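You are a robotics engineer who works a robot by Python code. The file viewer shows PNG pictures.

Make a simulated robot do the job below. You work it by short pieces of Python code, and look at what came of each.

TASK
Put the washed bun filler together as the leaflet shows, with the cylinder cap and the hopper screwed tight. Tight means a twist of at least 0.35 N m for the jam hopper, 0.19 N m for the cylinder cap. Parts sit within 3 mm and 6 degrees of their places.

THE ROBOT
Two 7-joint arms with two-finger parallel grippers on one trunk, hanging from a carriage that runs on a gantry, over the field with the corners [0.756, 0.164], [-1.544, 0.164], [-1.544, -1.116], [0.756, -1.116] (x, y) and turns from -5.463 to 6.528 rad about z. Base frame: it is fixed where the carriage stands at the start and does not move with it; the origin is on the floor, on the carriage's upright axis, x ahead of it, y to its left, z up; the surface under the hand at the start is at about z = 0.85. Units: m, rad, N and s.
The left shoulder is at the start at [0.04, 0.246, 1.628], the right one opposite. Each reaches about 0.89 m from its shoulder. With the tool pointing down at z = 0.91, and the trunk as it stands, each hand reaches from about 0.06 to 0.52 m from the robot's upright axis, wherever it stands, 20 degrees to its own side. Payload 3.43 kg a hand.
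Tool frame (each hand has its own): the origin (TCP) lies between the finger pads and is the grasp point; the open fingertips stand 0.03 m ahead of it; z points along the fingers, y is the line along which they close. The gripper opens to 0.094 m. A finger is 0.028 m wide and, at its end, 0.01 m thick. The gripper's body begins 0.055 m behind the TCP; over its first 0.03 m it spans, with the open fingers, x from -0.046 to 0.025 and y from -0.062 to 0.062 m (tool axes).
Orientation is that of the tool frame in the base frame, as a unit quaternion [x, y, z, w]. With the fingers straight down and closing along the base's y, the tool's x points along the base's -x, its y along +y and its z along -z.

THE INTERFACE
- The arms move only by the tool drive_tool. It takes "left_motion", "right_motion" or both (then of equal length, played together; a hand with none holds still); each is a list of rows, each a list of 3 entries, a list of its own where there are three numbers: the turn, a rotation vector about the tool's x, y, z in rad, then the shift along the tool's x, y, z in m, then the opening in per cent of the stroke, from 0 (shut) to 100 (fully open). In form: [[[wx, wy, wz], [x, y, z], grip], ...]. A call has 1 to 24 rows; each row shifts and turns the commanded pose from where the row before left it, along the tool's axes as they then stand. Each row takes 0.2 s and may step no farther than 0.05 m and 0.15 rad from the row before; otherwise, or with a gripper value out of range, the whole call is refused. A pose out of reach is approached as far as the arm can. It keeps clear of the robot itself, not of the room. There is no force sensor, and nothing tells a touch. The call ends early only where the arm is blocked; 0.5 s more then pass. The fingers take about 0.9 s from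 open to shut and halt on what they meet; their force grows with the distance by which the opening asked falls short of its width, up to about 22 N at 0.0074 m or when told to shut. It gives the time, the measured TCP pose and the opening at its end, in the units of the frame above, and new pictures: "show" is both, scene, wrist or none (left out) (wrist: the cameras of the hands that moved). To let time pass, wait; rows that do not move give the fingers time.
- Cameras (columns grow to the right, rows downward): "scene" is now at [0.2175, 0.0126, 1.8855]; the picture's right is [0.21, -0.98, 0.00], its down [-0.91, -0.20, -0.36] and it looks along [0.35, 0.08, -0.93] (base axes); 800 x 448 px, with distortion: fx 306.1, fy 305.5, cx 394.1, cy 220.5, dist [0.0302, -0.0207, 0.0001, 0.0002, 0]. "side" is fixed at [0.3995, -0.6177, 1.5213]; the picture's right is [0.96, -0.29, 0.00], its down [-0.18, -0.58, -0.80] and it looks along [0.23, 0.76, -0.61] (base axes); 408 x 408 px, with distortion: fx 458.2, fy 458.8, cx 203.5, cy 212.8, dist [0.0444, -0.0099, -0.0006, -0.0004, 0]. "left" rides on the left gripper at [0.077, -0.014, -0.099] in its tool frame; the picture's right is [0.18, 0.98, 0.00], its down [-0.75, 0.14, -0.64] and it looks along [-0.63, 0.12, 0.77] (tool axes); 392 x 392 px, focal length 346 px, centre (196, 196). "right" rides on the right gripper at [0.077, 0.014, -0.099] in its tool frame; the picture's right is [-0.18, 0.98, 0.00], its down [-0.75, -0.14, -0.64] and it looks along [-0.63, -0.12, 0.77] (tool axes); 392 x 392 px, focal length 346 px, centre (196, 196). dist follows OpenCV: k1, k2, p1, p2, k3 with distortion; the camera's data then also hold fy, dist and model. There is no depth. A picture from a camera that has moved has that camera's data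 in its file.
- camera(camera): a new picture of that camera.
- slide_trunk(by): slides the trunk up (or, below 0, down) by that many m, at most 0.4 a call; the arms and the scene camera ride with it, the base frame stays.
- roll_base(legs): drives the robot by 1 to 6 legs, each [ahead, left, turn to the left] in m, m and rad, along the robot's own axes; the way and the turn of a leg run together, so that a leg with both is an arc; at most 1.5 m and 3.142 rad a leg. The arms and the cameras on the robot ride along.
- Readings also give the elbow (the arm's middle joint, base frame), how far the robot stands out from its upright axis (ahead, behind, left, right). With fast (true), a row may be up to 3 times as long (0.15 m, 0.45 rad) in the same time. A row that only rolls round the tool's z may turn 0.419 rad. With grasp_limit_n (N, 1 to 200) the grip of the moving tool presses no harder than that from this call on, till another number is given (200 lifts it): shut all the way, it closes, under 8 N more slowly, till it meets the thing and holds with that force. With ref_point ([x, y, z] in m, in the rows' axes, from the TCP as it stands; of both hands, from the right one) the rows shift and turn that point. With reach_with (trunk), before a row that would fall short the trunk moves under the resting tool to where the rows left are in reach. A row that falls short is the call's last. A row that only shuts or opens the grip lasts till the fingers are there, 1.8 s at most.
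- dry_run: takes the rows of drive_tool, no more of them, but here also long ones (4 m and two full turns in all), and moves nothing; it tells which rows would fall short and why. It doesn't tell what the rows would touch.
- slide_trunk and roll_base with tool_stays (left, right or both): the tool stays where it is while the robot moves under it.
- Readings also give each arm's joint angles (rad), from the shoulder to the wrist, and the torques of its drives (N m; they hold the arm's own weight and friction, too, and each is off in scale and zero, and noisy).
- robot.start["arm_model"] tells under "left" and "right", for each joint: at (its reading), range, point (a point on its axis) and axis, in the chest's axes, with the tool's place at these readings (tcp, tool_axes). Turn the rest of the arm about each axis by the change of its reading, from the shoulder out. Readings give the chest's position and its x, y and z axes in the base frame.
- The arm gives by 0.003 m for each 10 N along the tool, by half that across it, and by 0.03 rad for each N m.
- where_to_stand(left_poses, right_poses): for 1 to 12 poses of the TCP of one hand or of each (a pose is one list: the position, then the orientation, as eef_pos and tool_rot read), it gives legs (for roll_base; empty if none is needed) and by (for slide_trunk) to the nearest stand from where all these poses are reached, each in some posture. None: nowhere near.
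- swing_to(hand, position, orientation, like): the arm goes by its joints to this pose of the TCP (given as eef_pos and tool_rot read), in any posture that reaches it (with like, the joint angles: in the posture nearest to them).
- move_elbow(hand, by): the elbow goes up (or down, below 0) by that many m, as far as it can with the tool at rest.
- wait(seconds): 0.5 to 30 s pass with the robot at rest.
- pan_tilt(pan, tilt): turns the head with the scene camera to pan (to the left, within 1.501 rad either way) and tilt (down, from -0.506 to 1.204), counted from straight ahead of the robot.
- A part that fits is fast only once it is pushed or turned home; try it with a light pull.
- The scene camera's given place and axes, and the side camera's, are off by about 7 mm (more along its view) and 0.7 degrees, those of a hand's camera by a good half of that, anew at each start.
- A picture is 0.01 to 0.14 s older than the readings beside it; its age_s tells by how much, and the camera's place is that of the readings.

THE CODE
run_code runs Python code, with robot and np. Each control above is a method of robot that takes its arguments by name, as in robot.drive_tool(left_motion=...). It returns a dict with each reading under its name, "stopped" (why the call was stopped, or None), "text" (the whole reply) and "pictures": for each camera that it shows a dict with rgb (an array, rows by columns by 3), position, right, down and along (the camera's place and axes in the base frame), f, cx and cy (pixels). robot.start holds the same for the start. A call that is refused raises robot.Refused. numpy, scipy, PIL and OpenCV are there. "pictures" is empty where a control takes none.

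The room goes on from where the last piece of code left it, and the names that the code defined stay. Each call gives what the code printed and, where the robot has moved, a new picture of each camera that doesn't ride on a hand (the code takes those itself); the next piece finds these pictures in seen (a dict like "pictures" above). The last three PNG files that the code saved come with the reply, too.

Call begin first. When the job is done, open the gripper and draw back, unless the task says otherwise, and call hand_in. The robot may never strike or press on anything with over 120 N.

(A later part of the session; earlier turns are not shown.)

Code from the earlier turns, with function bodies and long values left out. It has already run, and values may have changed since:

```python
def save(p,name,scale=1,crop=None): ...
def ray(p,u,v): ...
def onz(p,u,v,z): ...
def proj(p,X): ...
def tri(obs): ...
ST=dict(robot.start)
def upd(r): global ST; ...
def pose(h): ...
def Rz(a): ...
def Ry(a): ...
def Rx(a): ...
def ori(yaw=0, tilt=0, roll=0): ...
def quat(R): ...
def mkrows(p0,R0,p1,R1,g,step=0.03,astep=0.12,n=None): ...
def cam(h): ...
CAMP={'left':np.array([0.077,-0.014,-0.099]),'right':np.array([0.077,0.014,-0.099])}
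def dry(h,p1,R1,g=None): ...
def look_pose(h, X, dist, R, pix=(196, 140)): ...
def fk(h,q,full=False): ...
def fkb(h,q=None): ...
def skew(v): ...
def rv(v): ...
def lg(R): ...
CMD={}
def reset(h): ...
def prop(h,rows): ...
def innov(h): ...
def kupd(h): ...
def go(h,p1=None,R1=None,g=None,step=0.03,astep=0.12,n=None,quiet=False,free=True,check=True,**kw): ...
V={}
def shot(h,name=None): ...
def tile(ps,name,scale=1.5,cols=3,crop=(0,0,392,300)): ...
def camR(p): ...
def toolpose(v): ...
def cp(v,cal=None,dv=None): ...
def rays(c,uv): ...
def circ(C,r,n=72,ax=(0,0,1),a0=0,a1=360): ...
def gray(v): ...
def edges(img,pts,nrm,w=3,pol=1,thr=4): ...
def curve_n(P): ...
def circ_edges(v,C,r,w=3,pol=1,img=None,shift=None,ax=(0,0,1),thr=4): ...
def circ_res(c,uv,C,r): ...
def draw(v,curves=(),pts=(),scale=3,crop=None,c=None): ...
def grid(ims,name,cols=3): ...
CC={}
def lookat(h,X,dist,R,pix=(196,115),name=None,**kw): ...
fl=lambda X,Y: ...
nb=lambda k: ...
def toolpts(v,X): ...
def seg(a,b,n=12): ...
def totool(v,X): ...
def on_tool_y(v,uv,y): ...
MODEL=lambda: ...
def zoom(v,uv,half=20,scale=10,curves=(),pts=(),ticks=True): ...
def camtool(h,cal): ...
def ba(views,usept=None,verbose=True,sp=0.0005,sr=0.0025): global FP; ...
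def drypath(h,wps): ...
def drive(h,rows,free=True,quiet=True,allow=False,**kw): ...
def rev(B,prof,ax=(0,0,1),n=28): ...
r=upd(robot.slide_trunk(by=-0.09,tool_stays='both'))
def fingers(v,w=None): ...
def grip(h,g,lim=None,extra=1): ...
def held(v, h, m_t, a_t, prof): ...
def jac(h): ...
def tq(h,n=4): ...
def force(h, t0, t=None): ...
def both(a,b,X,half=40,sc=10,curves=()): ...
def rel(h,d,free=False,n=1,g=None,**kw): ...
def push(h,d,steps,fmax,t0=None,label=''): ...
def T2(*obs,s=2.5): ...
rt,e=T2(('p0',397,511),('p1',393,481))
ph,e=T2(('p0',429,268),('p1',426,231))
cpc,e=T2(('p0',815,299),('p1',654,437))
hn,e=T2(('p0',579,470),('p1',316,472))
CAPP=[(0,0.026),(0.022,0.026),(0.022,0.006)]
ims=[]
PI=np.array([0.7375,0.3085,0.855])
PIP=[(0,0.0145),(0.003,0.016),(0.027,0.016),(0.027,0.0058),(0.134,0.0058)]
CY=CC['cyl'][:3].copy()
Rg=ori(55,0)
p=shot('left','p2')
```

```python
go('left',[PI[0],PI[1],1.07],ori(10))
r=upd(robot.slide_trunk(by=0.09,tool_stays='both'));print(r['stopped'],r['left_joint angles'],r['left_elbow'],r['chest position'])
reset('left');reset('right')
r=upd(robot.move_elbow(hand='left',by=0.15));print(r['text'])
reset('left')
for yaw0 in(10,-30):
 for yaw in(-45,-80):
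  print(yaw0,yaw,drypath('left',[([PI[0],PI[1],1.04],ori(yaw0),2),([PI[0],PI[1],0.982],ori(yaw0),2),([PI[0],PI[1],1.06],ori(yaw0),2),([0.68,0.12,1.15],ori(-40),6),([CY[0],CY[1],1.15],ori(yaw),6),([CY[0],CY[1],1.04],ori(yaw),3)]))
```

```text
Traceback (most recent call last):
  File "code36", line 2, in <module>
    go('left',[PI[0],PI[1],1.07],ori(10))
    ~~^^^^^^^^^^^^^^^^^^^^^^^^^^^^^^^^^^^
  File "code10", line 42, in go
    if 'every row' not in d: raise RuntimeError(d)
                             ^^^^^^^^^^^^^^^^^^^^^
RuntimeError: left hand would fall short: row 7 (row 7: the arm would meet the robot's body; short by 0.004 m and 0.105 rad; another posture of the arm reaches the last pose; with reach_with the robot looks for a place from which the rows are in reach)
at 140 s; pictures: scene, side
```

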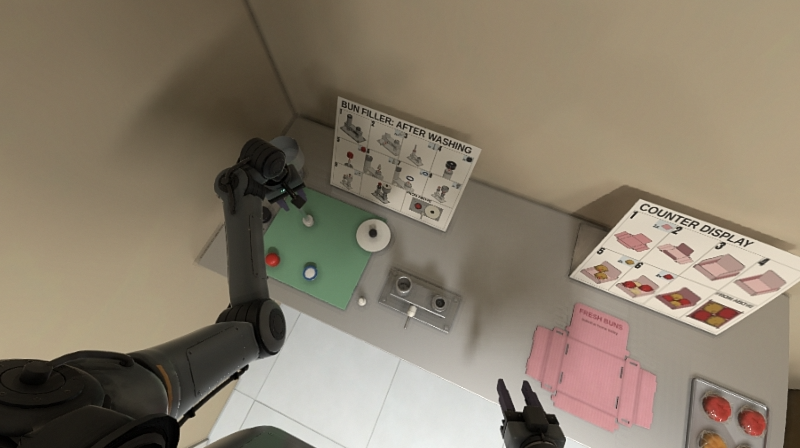

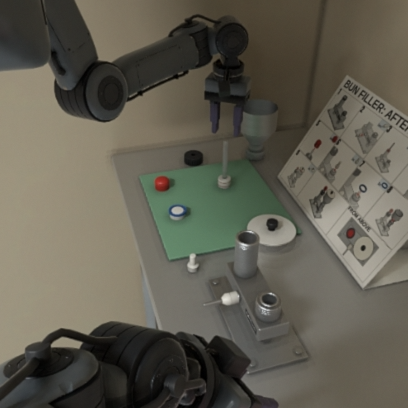

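```python
go('left',[PI[0],PI[1],1.055])
r=upd(robot.slide_trunk(by=0.09,tool_stays='both'));print(r['stopped'],r['left_joint angles'],r['left_elbow'],r['chest position'])
reset('left');reset('right')
r=upd(robot.move_elbow(hand='left',by=0.15));print(r['text'])
reset('left')
for yaw0 in(55,10,-30):
 for yaw in(-45,-80):
  print(yaw0,yaw,drypath('left',[([PI[0],PI[1],1.04],ori(yaw0),3),([PI[0],PI[1],0.982],ori(yaw0),2),([PI[0],PI[1],1.06],ori(yaw0),2),([0.68,0.12,1.15],ori(-40),6),([CY[0],CY[1],1.15],ori(yaw),6),([CY[0],CY[1],1.04],ori(yaw),3)]))
```

```text
left cmd [0.7374 0.3085 1.0554] meas-cmd mm [-0.5  0.2  1.2] deg [ 0.02 -0.13 -0.15] w 0.0425 q [0.225, -0.04, 0.684, 1.583, -0.82, -1.805, 1.093] t 141.1
None [0.143, 0.143, 0.464, 1.311, -0.761, -1.478, 1.232] [0.4148, 0.1987, 1.3015] [0.3017, -0.1117, 1.628]
clock: 145.9
left_eef_pos: [0.7378, 0.3091, 1.054]
left_tool_rot: [-0.461, 0.887, -0.001, 0.001]
left_gripper_width: 0.0425
left_joint angles: [0.637, 0.892, -1.077, 1.223, -1.093, -0.393, 2.615]
left_joint torques: [13.05, 9.58, 6.54, 4.16, -0.12, -0.11, 0.31]
left_elbow: [0.4922, 0.3824, 1.4476]
right_eef_pos: [0.5209, -0.3606, 1.0595]
right_tool_rot: [-0.161, 0.926, 0.06, 0.337]
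right_gripper_width: 0.042
right_joint angles: [-0.635, 0.909, -0.688, 1.993, 0.37, -0.382, 0.522]
right_joint torques: [-1.68, 7.55, 1.78, 7.35, 0.53, 0.79, 0.19]
right_elbow: [0.2272, -0.6142, 1.4382]
trunk travel left (down, up): [-0.781, 0.0]
robot x, y, heading: [0.3015, -0.1136, 0.004]
stands out: [0.491, 0.146, 0.57, 0.586]
chest position: [0.3003, -0.1118, 1.6289]
chest axes: [[1.0, 0.0018, 0.0], [-0.0018, 1.0, 0.0], [0.0, 0.0, 1.0]]
head pan, tilt: [0.398, 1.201]
55 -45 every row is in reach
55 -80 every row is in reach
10 -45 every row is in reach
10 -80 every row is in reach
-30 -45 every row is in reach
-30 -80 every row is in reach
at 146 s; pictures: scene, side
```

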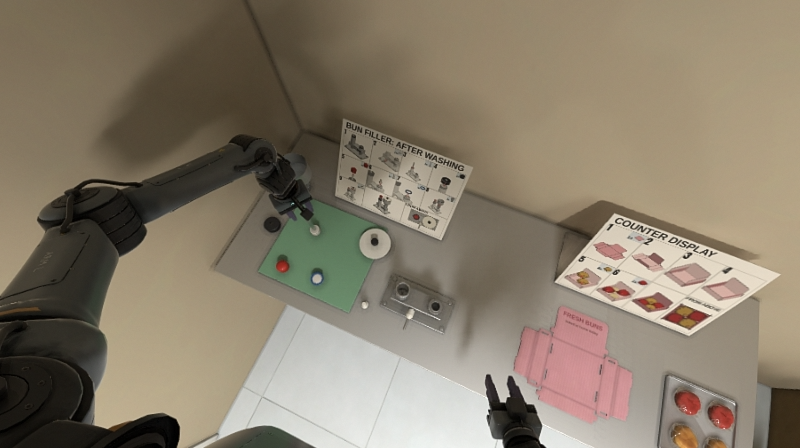

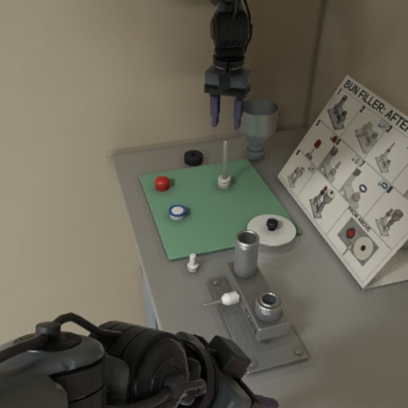

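```python
Rg=ori(0)
go('left',[PI[0],PI[1],1.04],Rg,g=35)
shot('left','p3')
grid([draw(V['p3'],rev(PI,PIP),[],3,(80,0,320,200))],'b')
u=proj(cp(V['p3']),PI+[0,0,0.134]);print(u)
```

```text
left cmd [0.7369 0.3084 1.0408] meas-cmd mm [-1.1 -0.1  1.6] deg [-0.23  0.11 -0.23] w 0.0323 q [0.744, 0.892, -1.3, 1.196, -1.004, -0.297, 1.71] t 147.9
[197.8425 119.8331]
at 148 s; pictures: scene, side, b.png
```

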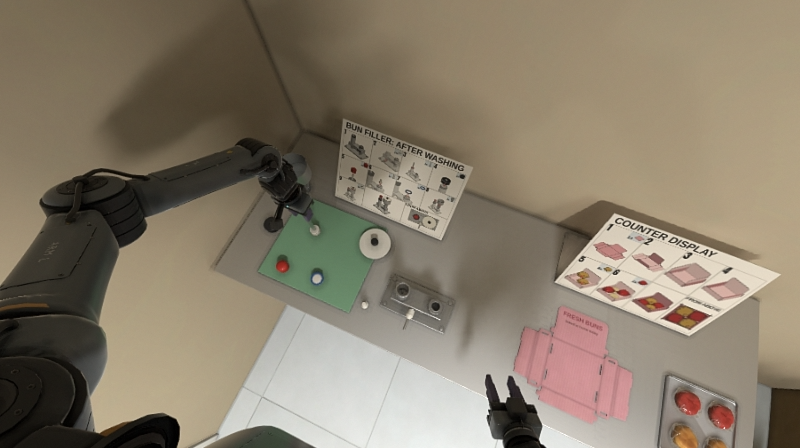

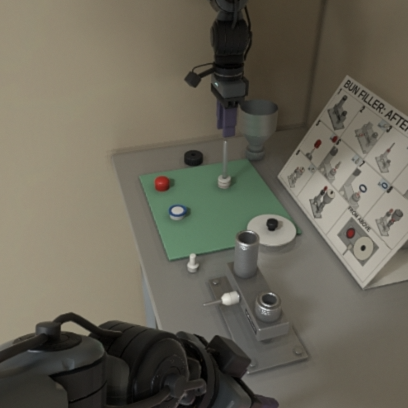

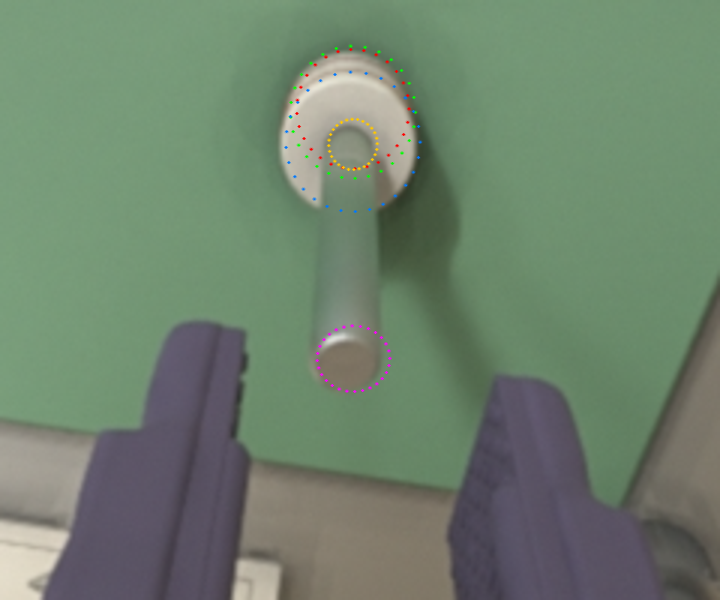

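```python
PI=np.array([0.7379,0.3075,0.855])
go('left',[PI[0],PI[1],0.982],Rg,g=25,step=0.015)
shot('left','p4')
grip('left',0,5,4)
grip('left',0,200,2)
shot('left','p5')
go('left',[PI[0],PI[1],1.04],Rg,step=0.015)
shot('left','p6')
pb_t=np.array([0,0,0.982-0.855]);up_t=np.array([0,0,-1.])
grid([draw(V[n],held(V[n],'left',pb_t,up_t,PIP),[],3.5,(120,30,280,250)) for n in('p4','p5','p6')],'a')
```

```text
left cmd [0.7378 0.3081 0.9821] meas-cmd mm [-0.1  1.6  0.3] deg [-0.23  0.11 -0.23] w 0.0238 q [0.703, 0.75, -1.33, 0.939, -0.888, -0.243, 1.588] t 149.2
left width 0.0117 inn [-0.   1.   0.1]
left width 0.0117 inn [-0.   1.   0.1]
left cmd [0.7378 0.3073 1.0399] meas-cmd mm [-0.3 -0.6 -0.3] deg [-0.    0.23  0.11] w 0.0116 q [0.752, 0.888, -1.312, 1.196, -1.002, -0.295, 1.726] t 153.5
at 153 s; pictures: scene, side, a.png
```

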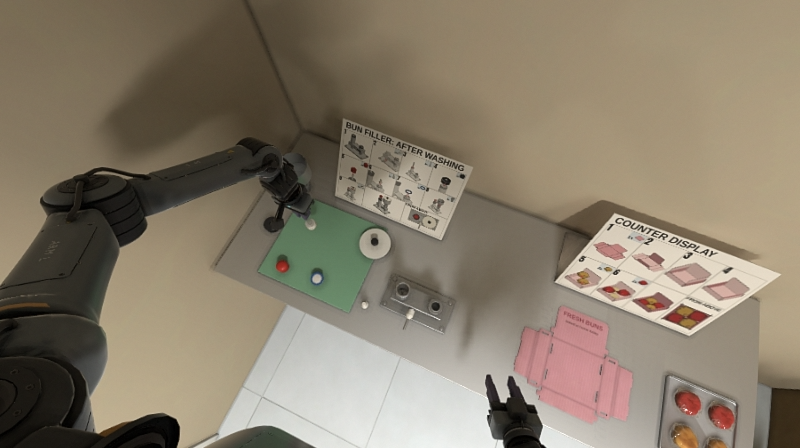

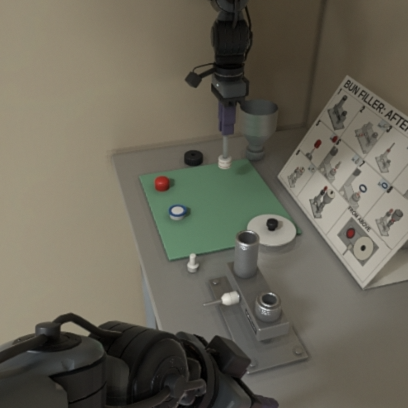

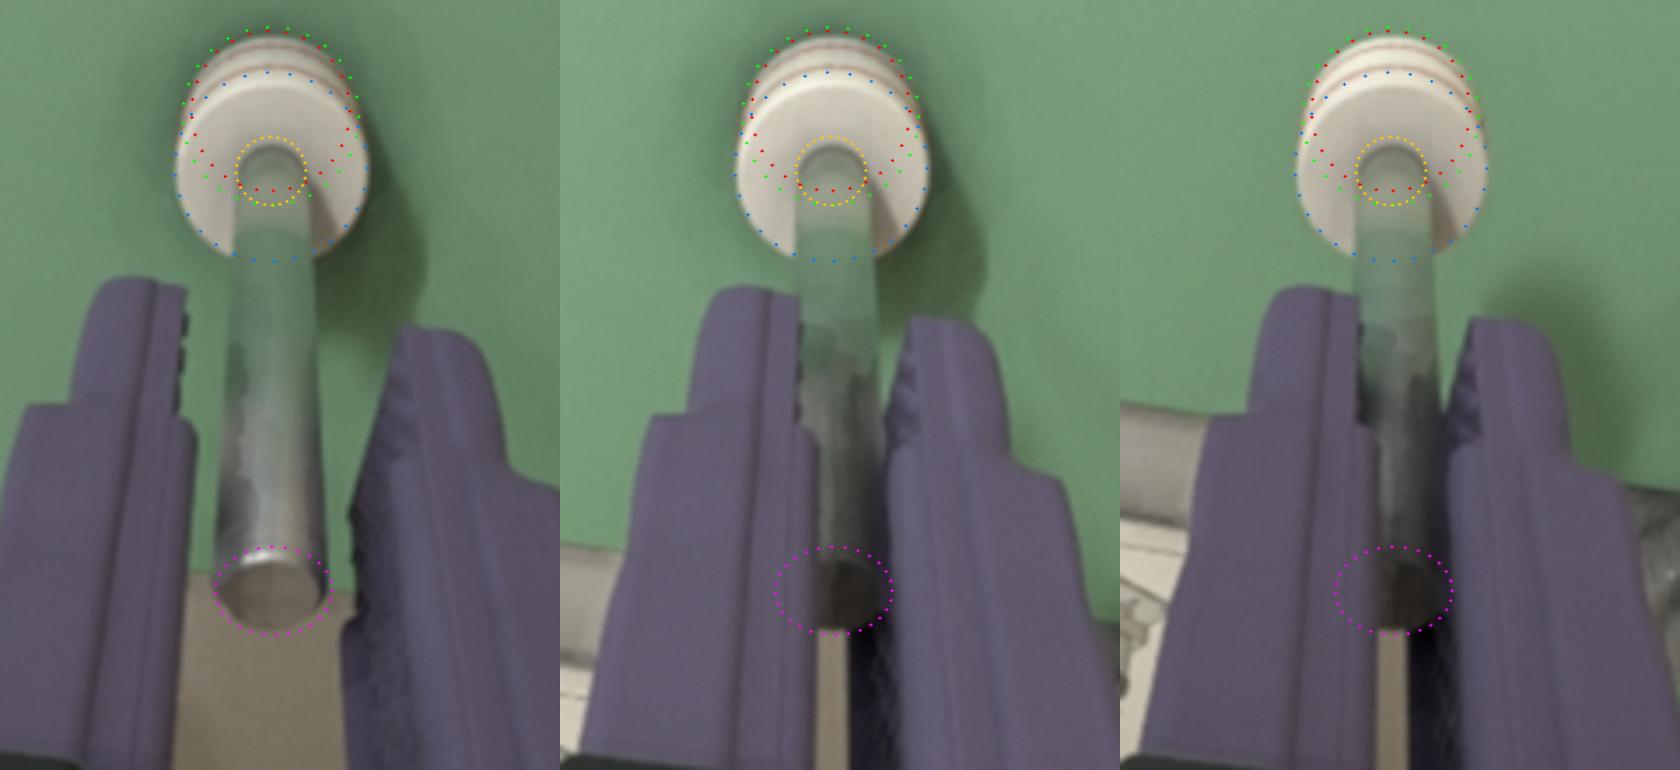

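```python
go('left',[0.72,0.25,1.11],ori(-10))
go('left',[0.68,0.10,1.15],ori(-30))
Rp=ori(-45)
go('left',[CY[0],CY[1],1.15],Rp)
R=ori(55,52);t=look_pose('right',CY+[0,0,0.01],0.26,R,(196,135));print(t,t+R@CAMP['right'])
go('right',t+[-0.03,-0.05,0.02],R,g=100)
go('right',t,R)
go('left',[CY[0],CY[1],1.135],Rp,step=0.008)
shot('left','p7');shot('right','p8')
cyl=[circ(CY,0.0165,28),circ(CY,0.0205,28)]
cv=cyl+held(V['p7'],'left',pb_t,up_t,PIP[:3])
grid([zoom(V[n],proj(cp(V[n]),CY+[0,0,0.012]),50,8,c) for c in(cv,()) for n in('p7','p8')],'a',2)
```

```text
left cmd [0.7197 0.2496 1.1102] meas-cmd mm [-0.8 -0.9  0.9] deg [ 0.3  -0.49  0.13] w 0.0116 q [0.798, 0.977, -1.281, 1.562, -1.171, -0.407, 1.834] t 154.6
left cmd [0.68   0.0997 1.1496] meas-cmd mm [-0.  -0.7 -0.8] deg [ 0.25  0.05 -0.02] w 0.0116 q [1.059, 0.773, -1.6, 1.843, -1.279, -0.452, 2.054] t 156.2
left cmd [ 0.6509 -0.0559  1.1496] meas-cmd mm [ 0.3  0.9 -1. ] deg [-0.06  0.15 -0.03] w 0.0116 q [1.229, 0.323, -1.855, 1.773, -1.246, -0.393, 2.215] t 157.8
[ 0.5674 -0.1572  1.0485] [ 0.484  -0.2519  1.0488]
right cmd [ 0.5376 -0.2073  1.0686] meas-cmd mm [ 0.3 -0.2 -0.1] deg [ 0.21 -0.16 -0.11] w 0.094 q [-0.333, 0.796, -0.862, 1.911, -0.016, -0.18, 0.236] t 159.5
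right cmd [ 0.5666 -0.1574  1.0481] meas-cmd mm [-1.5 -0.7 -0.6] deg [-0.23  0.14  0.51] w 0.094 q [-0.227, 0.63, -0.899, 1.787, -0.059, -0.243, 0.201] t 160.6
left cmd [ 0.651  -0.0567  1.1344] meas-cmd mm [ 0.8 -1.6 -1.8] deg [ 0.   -0.   -0.03] w 0.0116 q [1.203, 0.314, -1.868, 1.733, -1.216, -0.408, 2.182] t 161.4
at 161 s; pictures: scene, side, a.png
```

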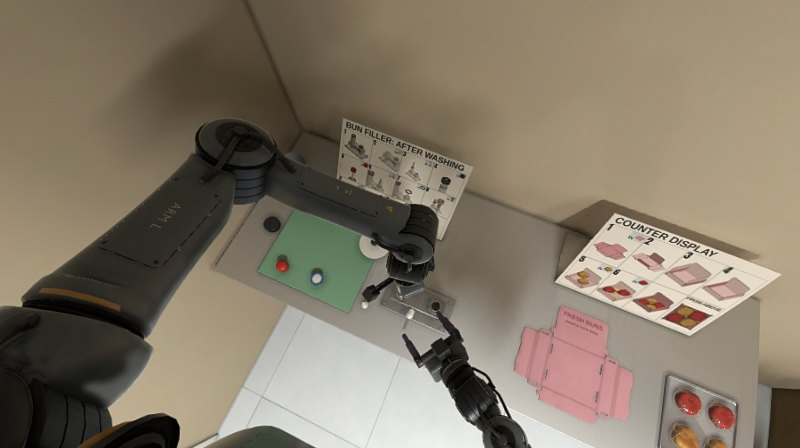

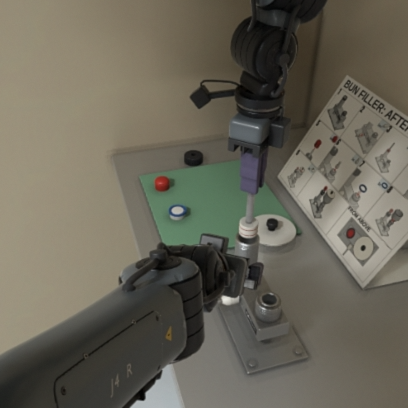

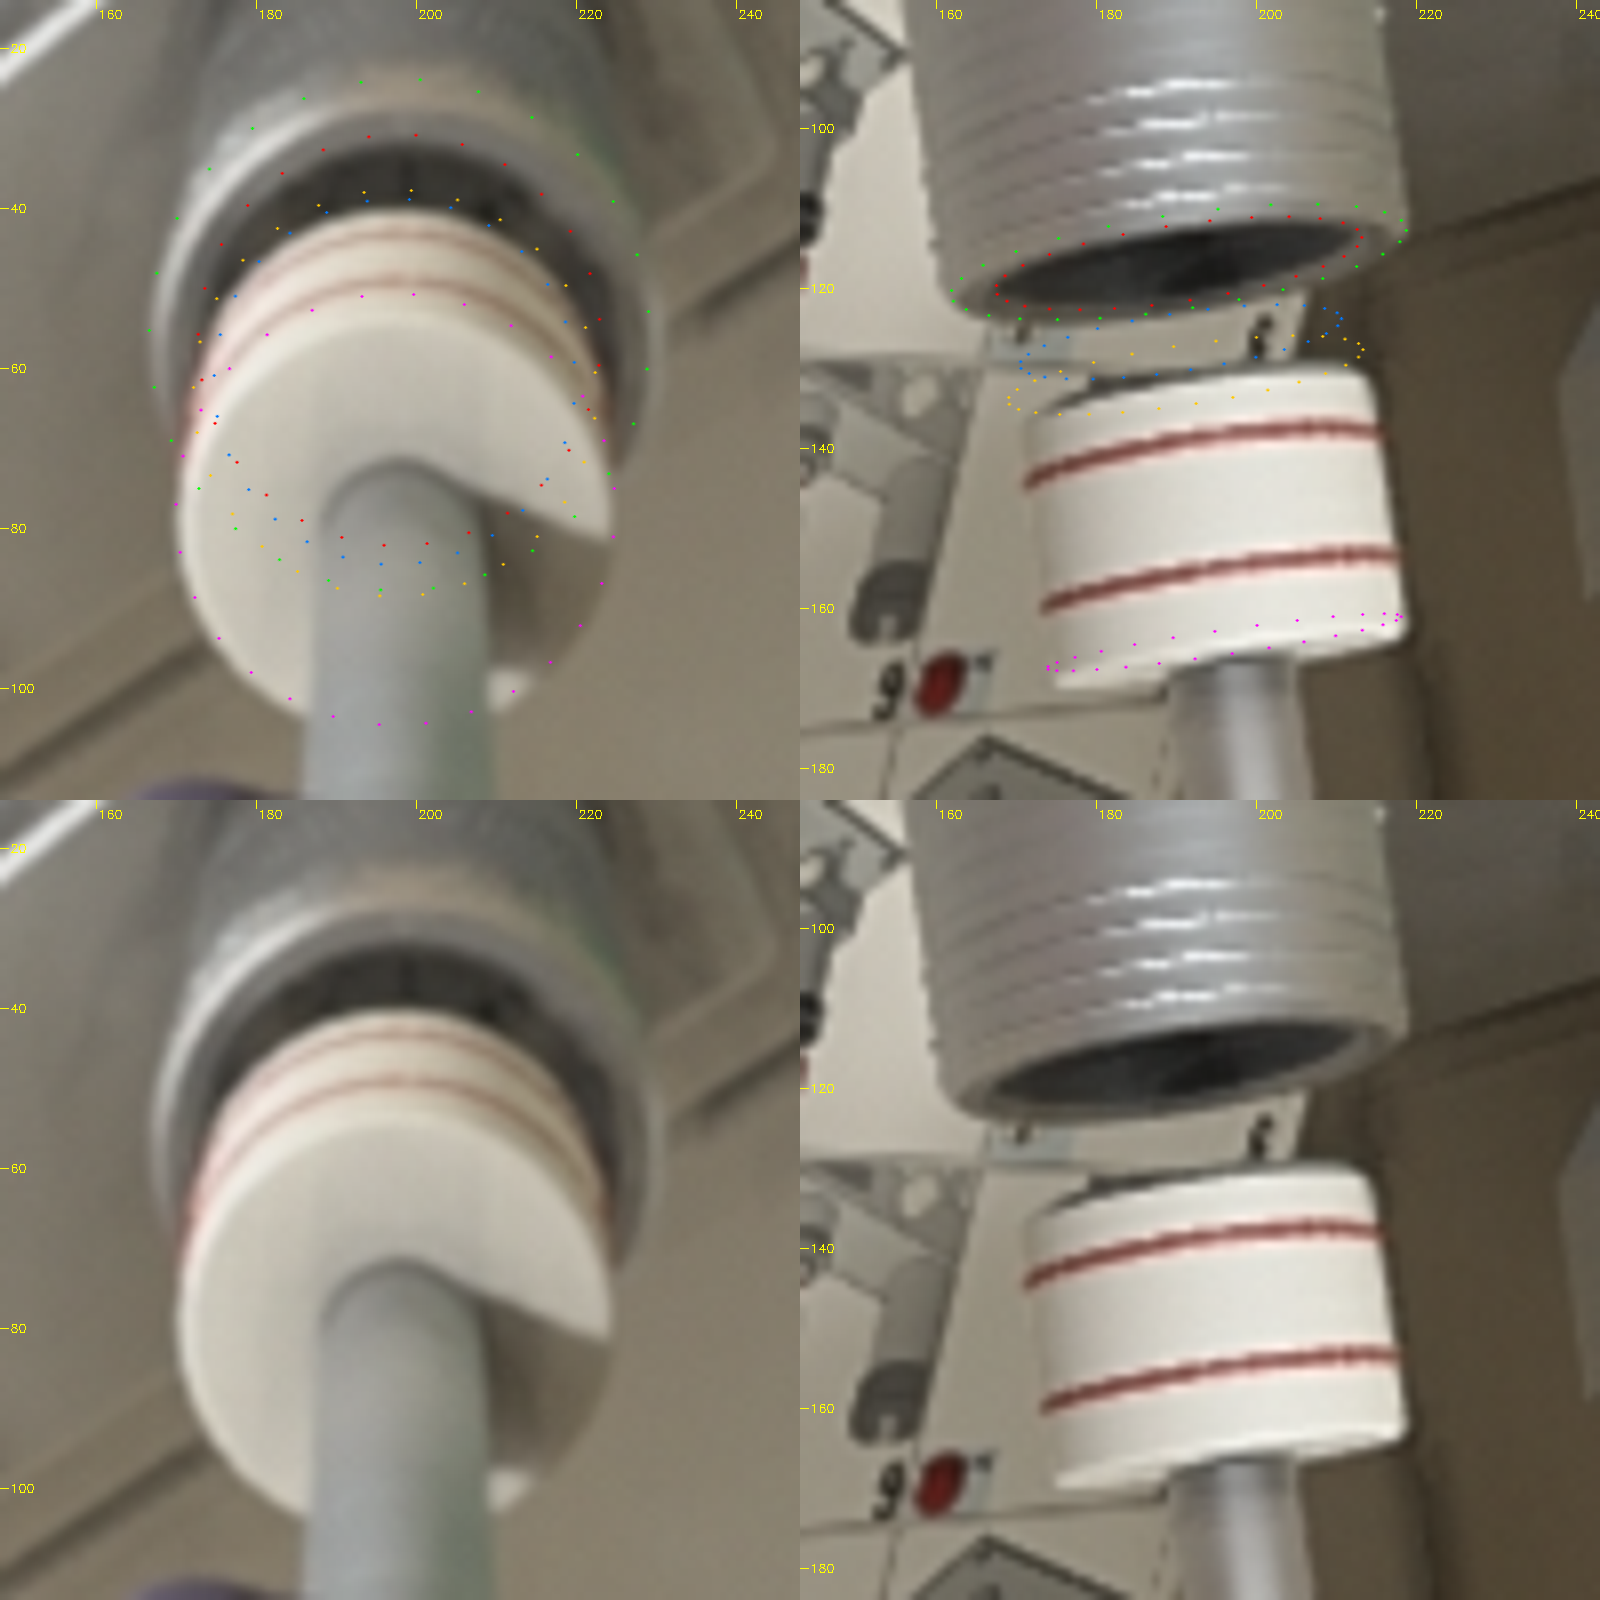

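```python
PIP=[(0.002,0.0145),(0.0035,0.016),(0.028,0.016),(0.028,0.0058),(0.134,0.0058)]
rel('left',[0.0010,0.0009,-0.0065],n=2)
shot('left','p7');shot('right','p8');print(CMD['left'][0],pose('left')[0])
cv=cyl+held(V['p7'],'left',pb_t,up_t,PIP[:3])
grid([zoom(V[n],proj(cp(V[n]),CY+[0,0,0.008]),40,10,c) for c in(cv,()) for n in('p7','p8')],'a',2)
```

```text
[ 0.652  -0.0558  1.1279] [ 0.651  -0.0557  1.1284]
at 162 s; pictures: scene, side, a.png
```

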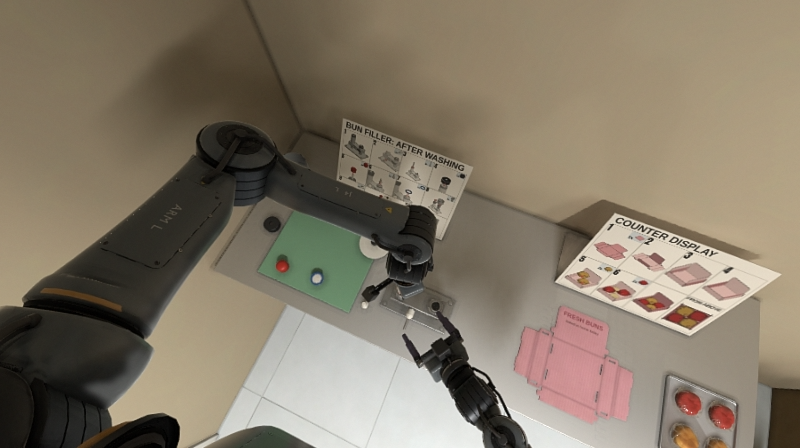

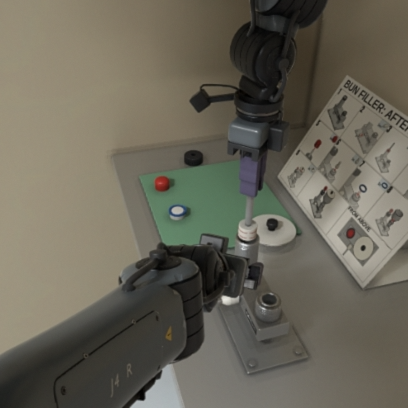

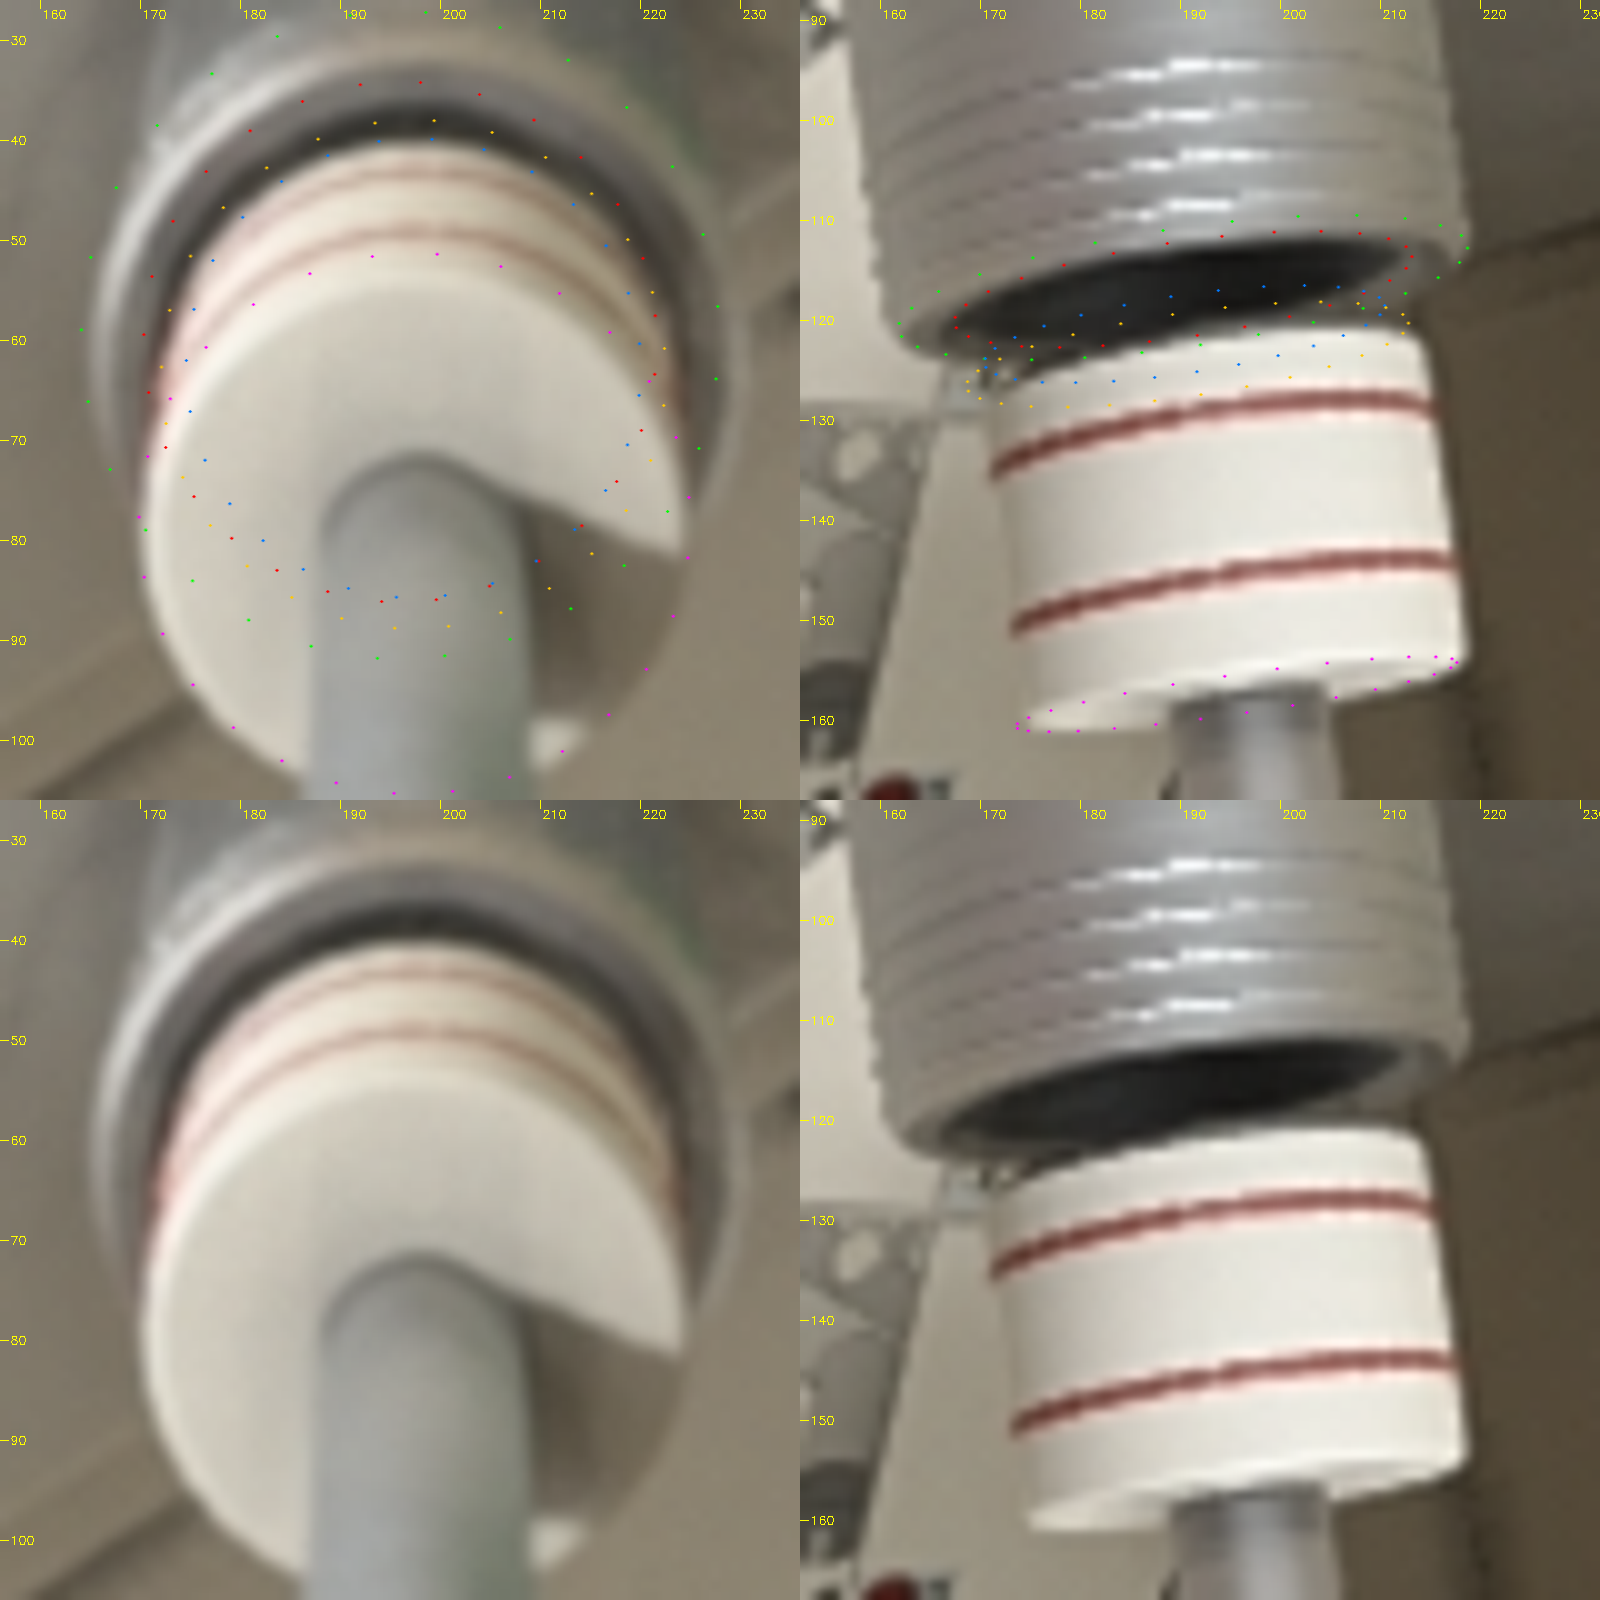

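```python
rel('left',[0.001,-0.0007,-0.001])
shot('right','p8')
T0=tq('left')
push('left',[0,0,-0.002],7,8,T0)
shot('left','p7');shot('right','p9')
grid([zoom(V[n],proj(cp(V[n]),CY+[0,0,0.008]),40,8) for n in('p8','p7','p9')],'a',3)
```

```text
0 cmd [ 0.653  -0.0565  1.1249] inn [-0.4 -0.1  0.7] F [ 0.2 -0.2 -0.7] w 0.0116
1 cmd [ 0.653  -0.0565  1.1229] inn [ 0.1 -0.8  1. ] F [ 0.1 -0.1 -1.3] w 0.0116
2 cmd [ 0.653  -0.0565  1.1209] inn [-1.   1.   0.4] F [ 0.3 -0.4 -0.6] w 0.0116
3 cmd [ 0.653  -0.0565  1.1189] inn [-1.4 -0.   1.7] F [ 1.1 -0.7 -1.4] w 0.0116
4 cmd [ 0.653  -0.0565  1.1169] inn [-0.4  0.7  0.7] F [0.3 0.1 0.4] w 0.0116
5 cmd [ 0.653  -0.0565  1.1149] inn [-1.7 -0.   1.1] F [-0.2  0.1  0.3] w 0.0116
6 cmd [ 0.653  -0.0565  1.1129] inn [-0.  -0.   0.3] F [ 1.2 -0.6 -0.6] w 0.0116
at 169 s; pictures: scene, side, a.png
```

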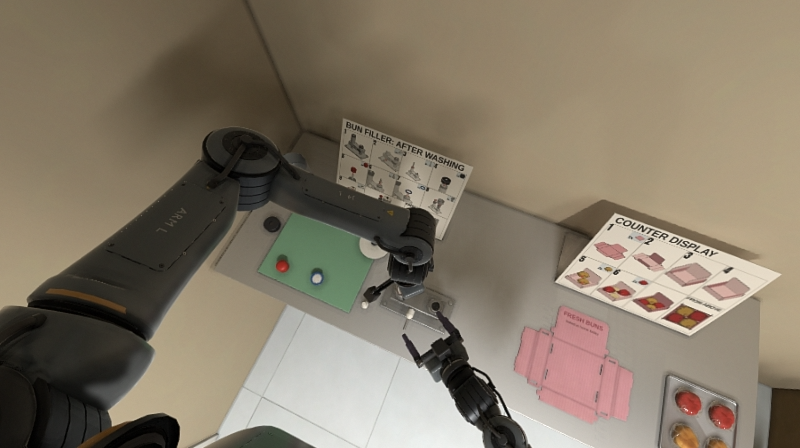

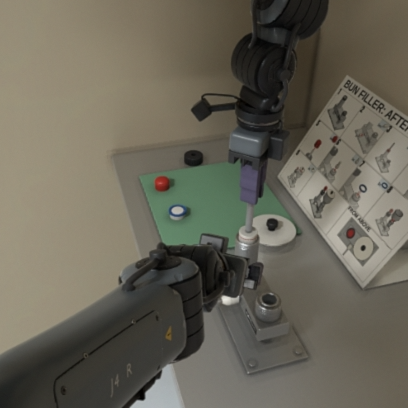

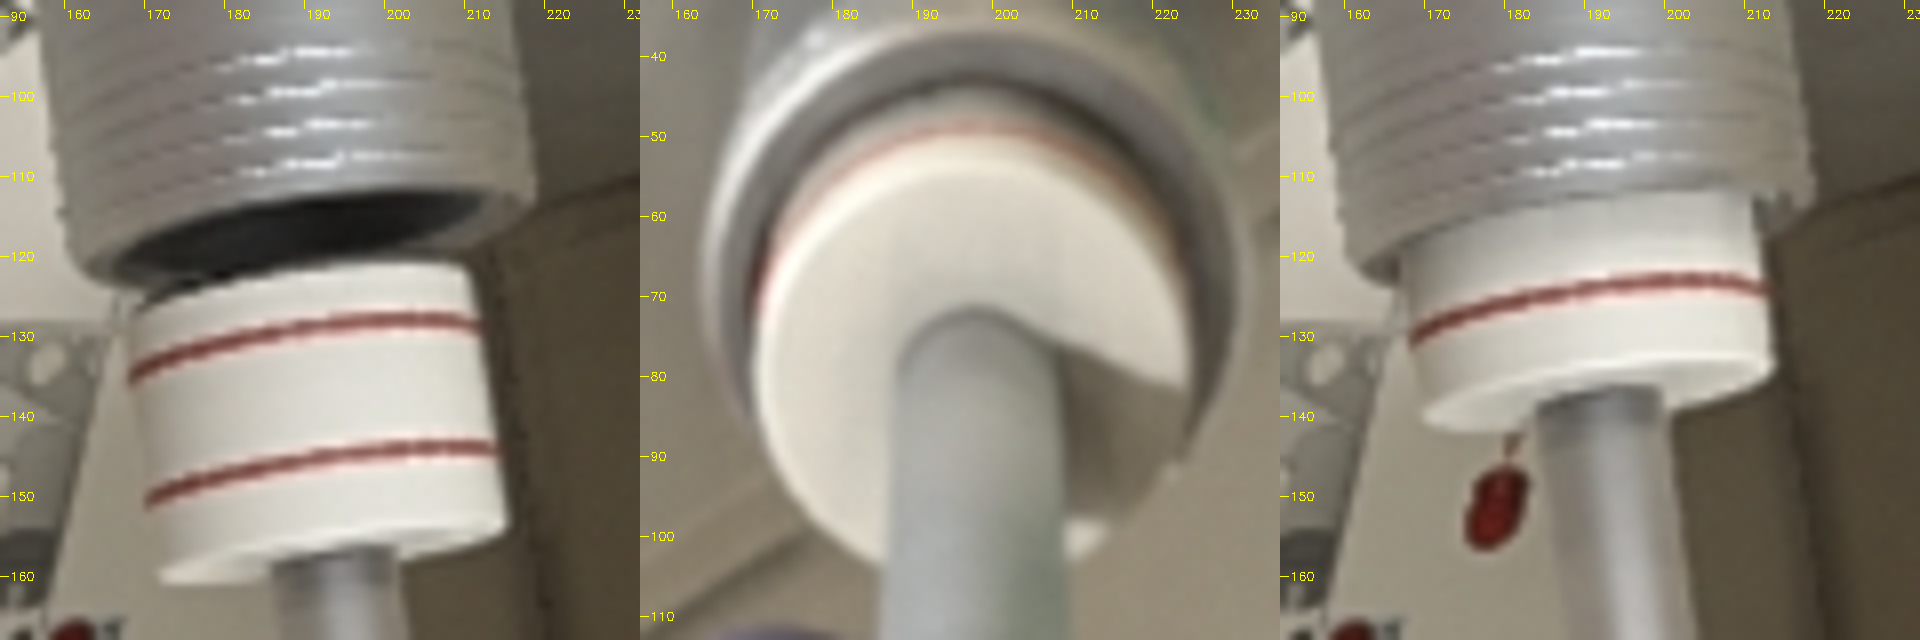

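```python
rel('left',[-0.0005,0,0])
for i in range(19):
    t0=np.array(ST['left_joint torques'])
    r=rel('left',[0,0,-0.004]);F=force('left',T0);print(CMD['left'][0],np.round(r['inn'][:3]*1000,1),np.round(F,1))
    if r['inn'][2]>0.003 or F[2]<-9: break
shot('left','p7');shot('right','p9')
grid([draw(V['p7'],[],[],2.2),draw(V['p9'],[],[],2.2)],'a',3)
```

```text
[ 0.6525 -0.0565  1.1089] [-1.4  0.1  0.5] [ 0.3 -0.3 -1.2]
[ 0.6525 -0.0565  1.1049] [-1.3  1.  -0. ] [ 0.1 -0.   0.2]
[ 0.6525 -0.0565  1.1009] [-0.6  0.6 -0.7] [-0.4 -0.3 -0.9]
[ 0.6525 -0.0565  1.0969] [-0.8 -0.   1.9] [ 0.3 -0.5 -1.7]
[ 0.6525 -0.0565  1.0929] [-1.1  0.5  0.6] [ 0.1 -0.  -0.7]
[ 0.6525 -0.0565  1.0889] [-1.  -0.2  0.8] [ 0.2 -0.1 -1.1]
[ 0.6525 -0.0565  1.0849] [-1.5  0.2  0.9] [ 0.  -0.2 -1.3]
[ 0.6525 -0.0565  1.0809] [-2.1 -0.8 -0.2] [-0.   0.  -0.1]
[ 0.6525 -0.0565  1.0769] [-0.4  0.3  0.4] [-0.   0.  -0.5]
[ 0.6525 -0.0565  1.0729] [-1.3 -0.2  1.2] [ 0.  -0.2 -1.6]
[ 0.6525 -0.0565  1.0689] [-0.8  0.3  1.1] [ 0.9 -0.6 -2.5]
[ 0.6525 -0.0565  1.0649] [-1.5  1.1  0.5] [-0.3  0.  -0.5]
[ 0.6525 -0.0565  1.0609] [0.8 0.4 1. ] [ 0.2 -0.5 -1.7]
[ 0.6525 -0.0565  1.0569] [0.2 0.8 0.2] [ 0.7 -0.5 -1.7]
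[ 0.6525 -0.0565  1.0529] [-0.3  1.2  0.3] [ 0.1 -0.4 -2.6]
[ 0.6525 -0.0565  1.0489] [-2.   0.5 -0.2] [-0.6 -0.1 -1.2]
[ 0.6525 -0.0565  1.0449] [-0.9  0.6 -0.1] [-0.2 -0.2 -1.6]
[ 0.6525 -0.0565  1.0409] [-0.3 -0.4  2.4] [ 0.6 -1.8 -7.8]
[ 0.6525 -0.0565  1.0369] [ 0.4 -0.6  6.6] [  2.3  -2.7 -19. ]
at 179 s; pictures: scene, side, a.png
```

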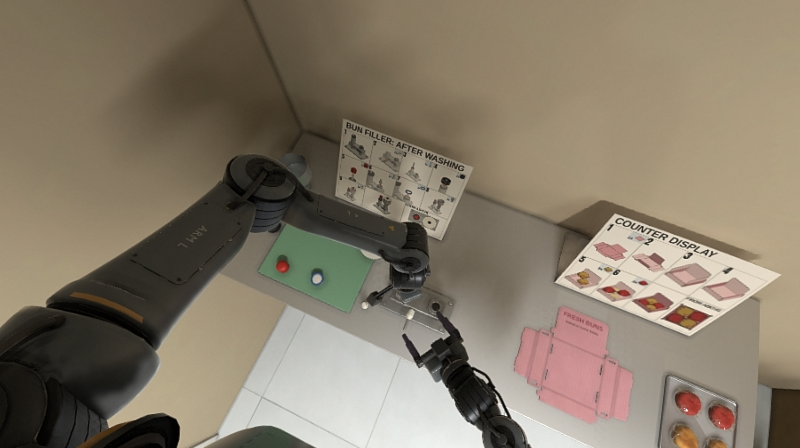

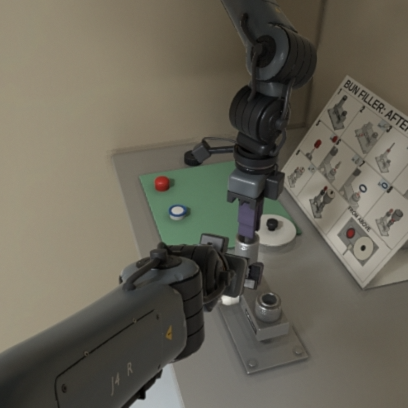

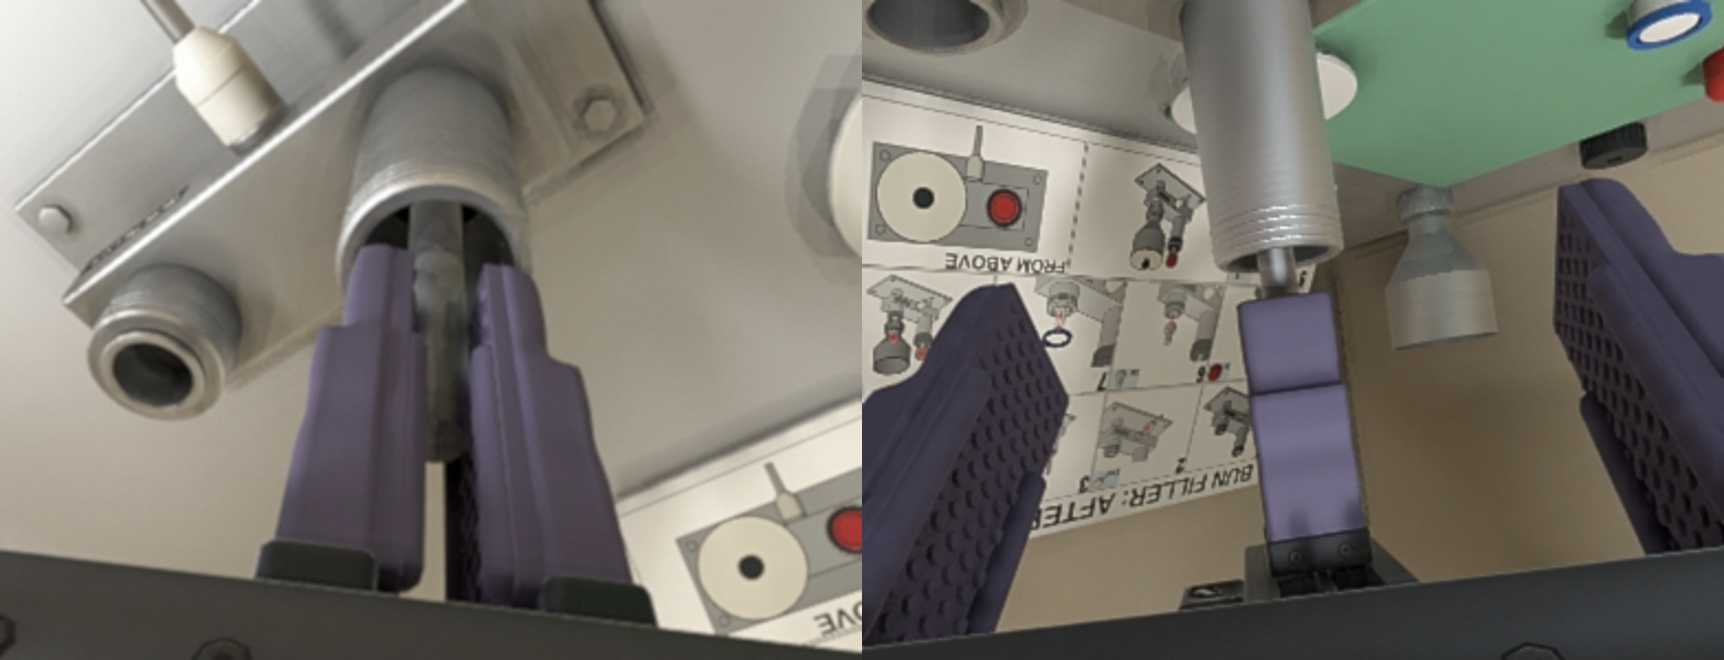

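```python
go('left',[0.6518,-0.0562,1.0425],free=False,step=0.004)
grip('left',40,None,2)
go('left',[0.6518,-0.0562,1.11],step=0.015)
shot('left','p7');shot('right','p9')
ROD=np.array([CY[0],CY[1],1.0505])
cv=cyl+[circ(ROD,0.0058,20),circ(ROD-[0,0,0.05],0.0058,20)]
grid([zoom(V[n],proj(cp(V[n]),CY+[0,0,0.025]),60,7,cv) for n in('p7','p9')],'a',3)
```

```text
left cmd [ 0.6518 -0.0562  1.0425] meas-cmd mm [0.4 0.  1.6] deg [-0.08  0.15 -0.04] w 0.0116 q [1.061, 0.253, -1.95, 1.475, -1.009, -0.442, 1.972] t 179.8
left width 0.0374 inn [ 0.   0.6 -0.4]
left cmd [ 0.6518 -0.0561  1.1103] meas-cmd mm [0.1 0.2 0.7] deg [-0.08  0.15 -0.04] w 0.0374 q [1.159, 0.304, -1.885, 1.667, -1.164, -0.431, 2.119] t 182.5
at 182 s; pictures: scene, side, a.png
```

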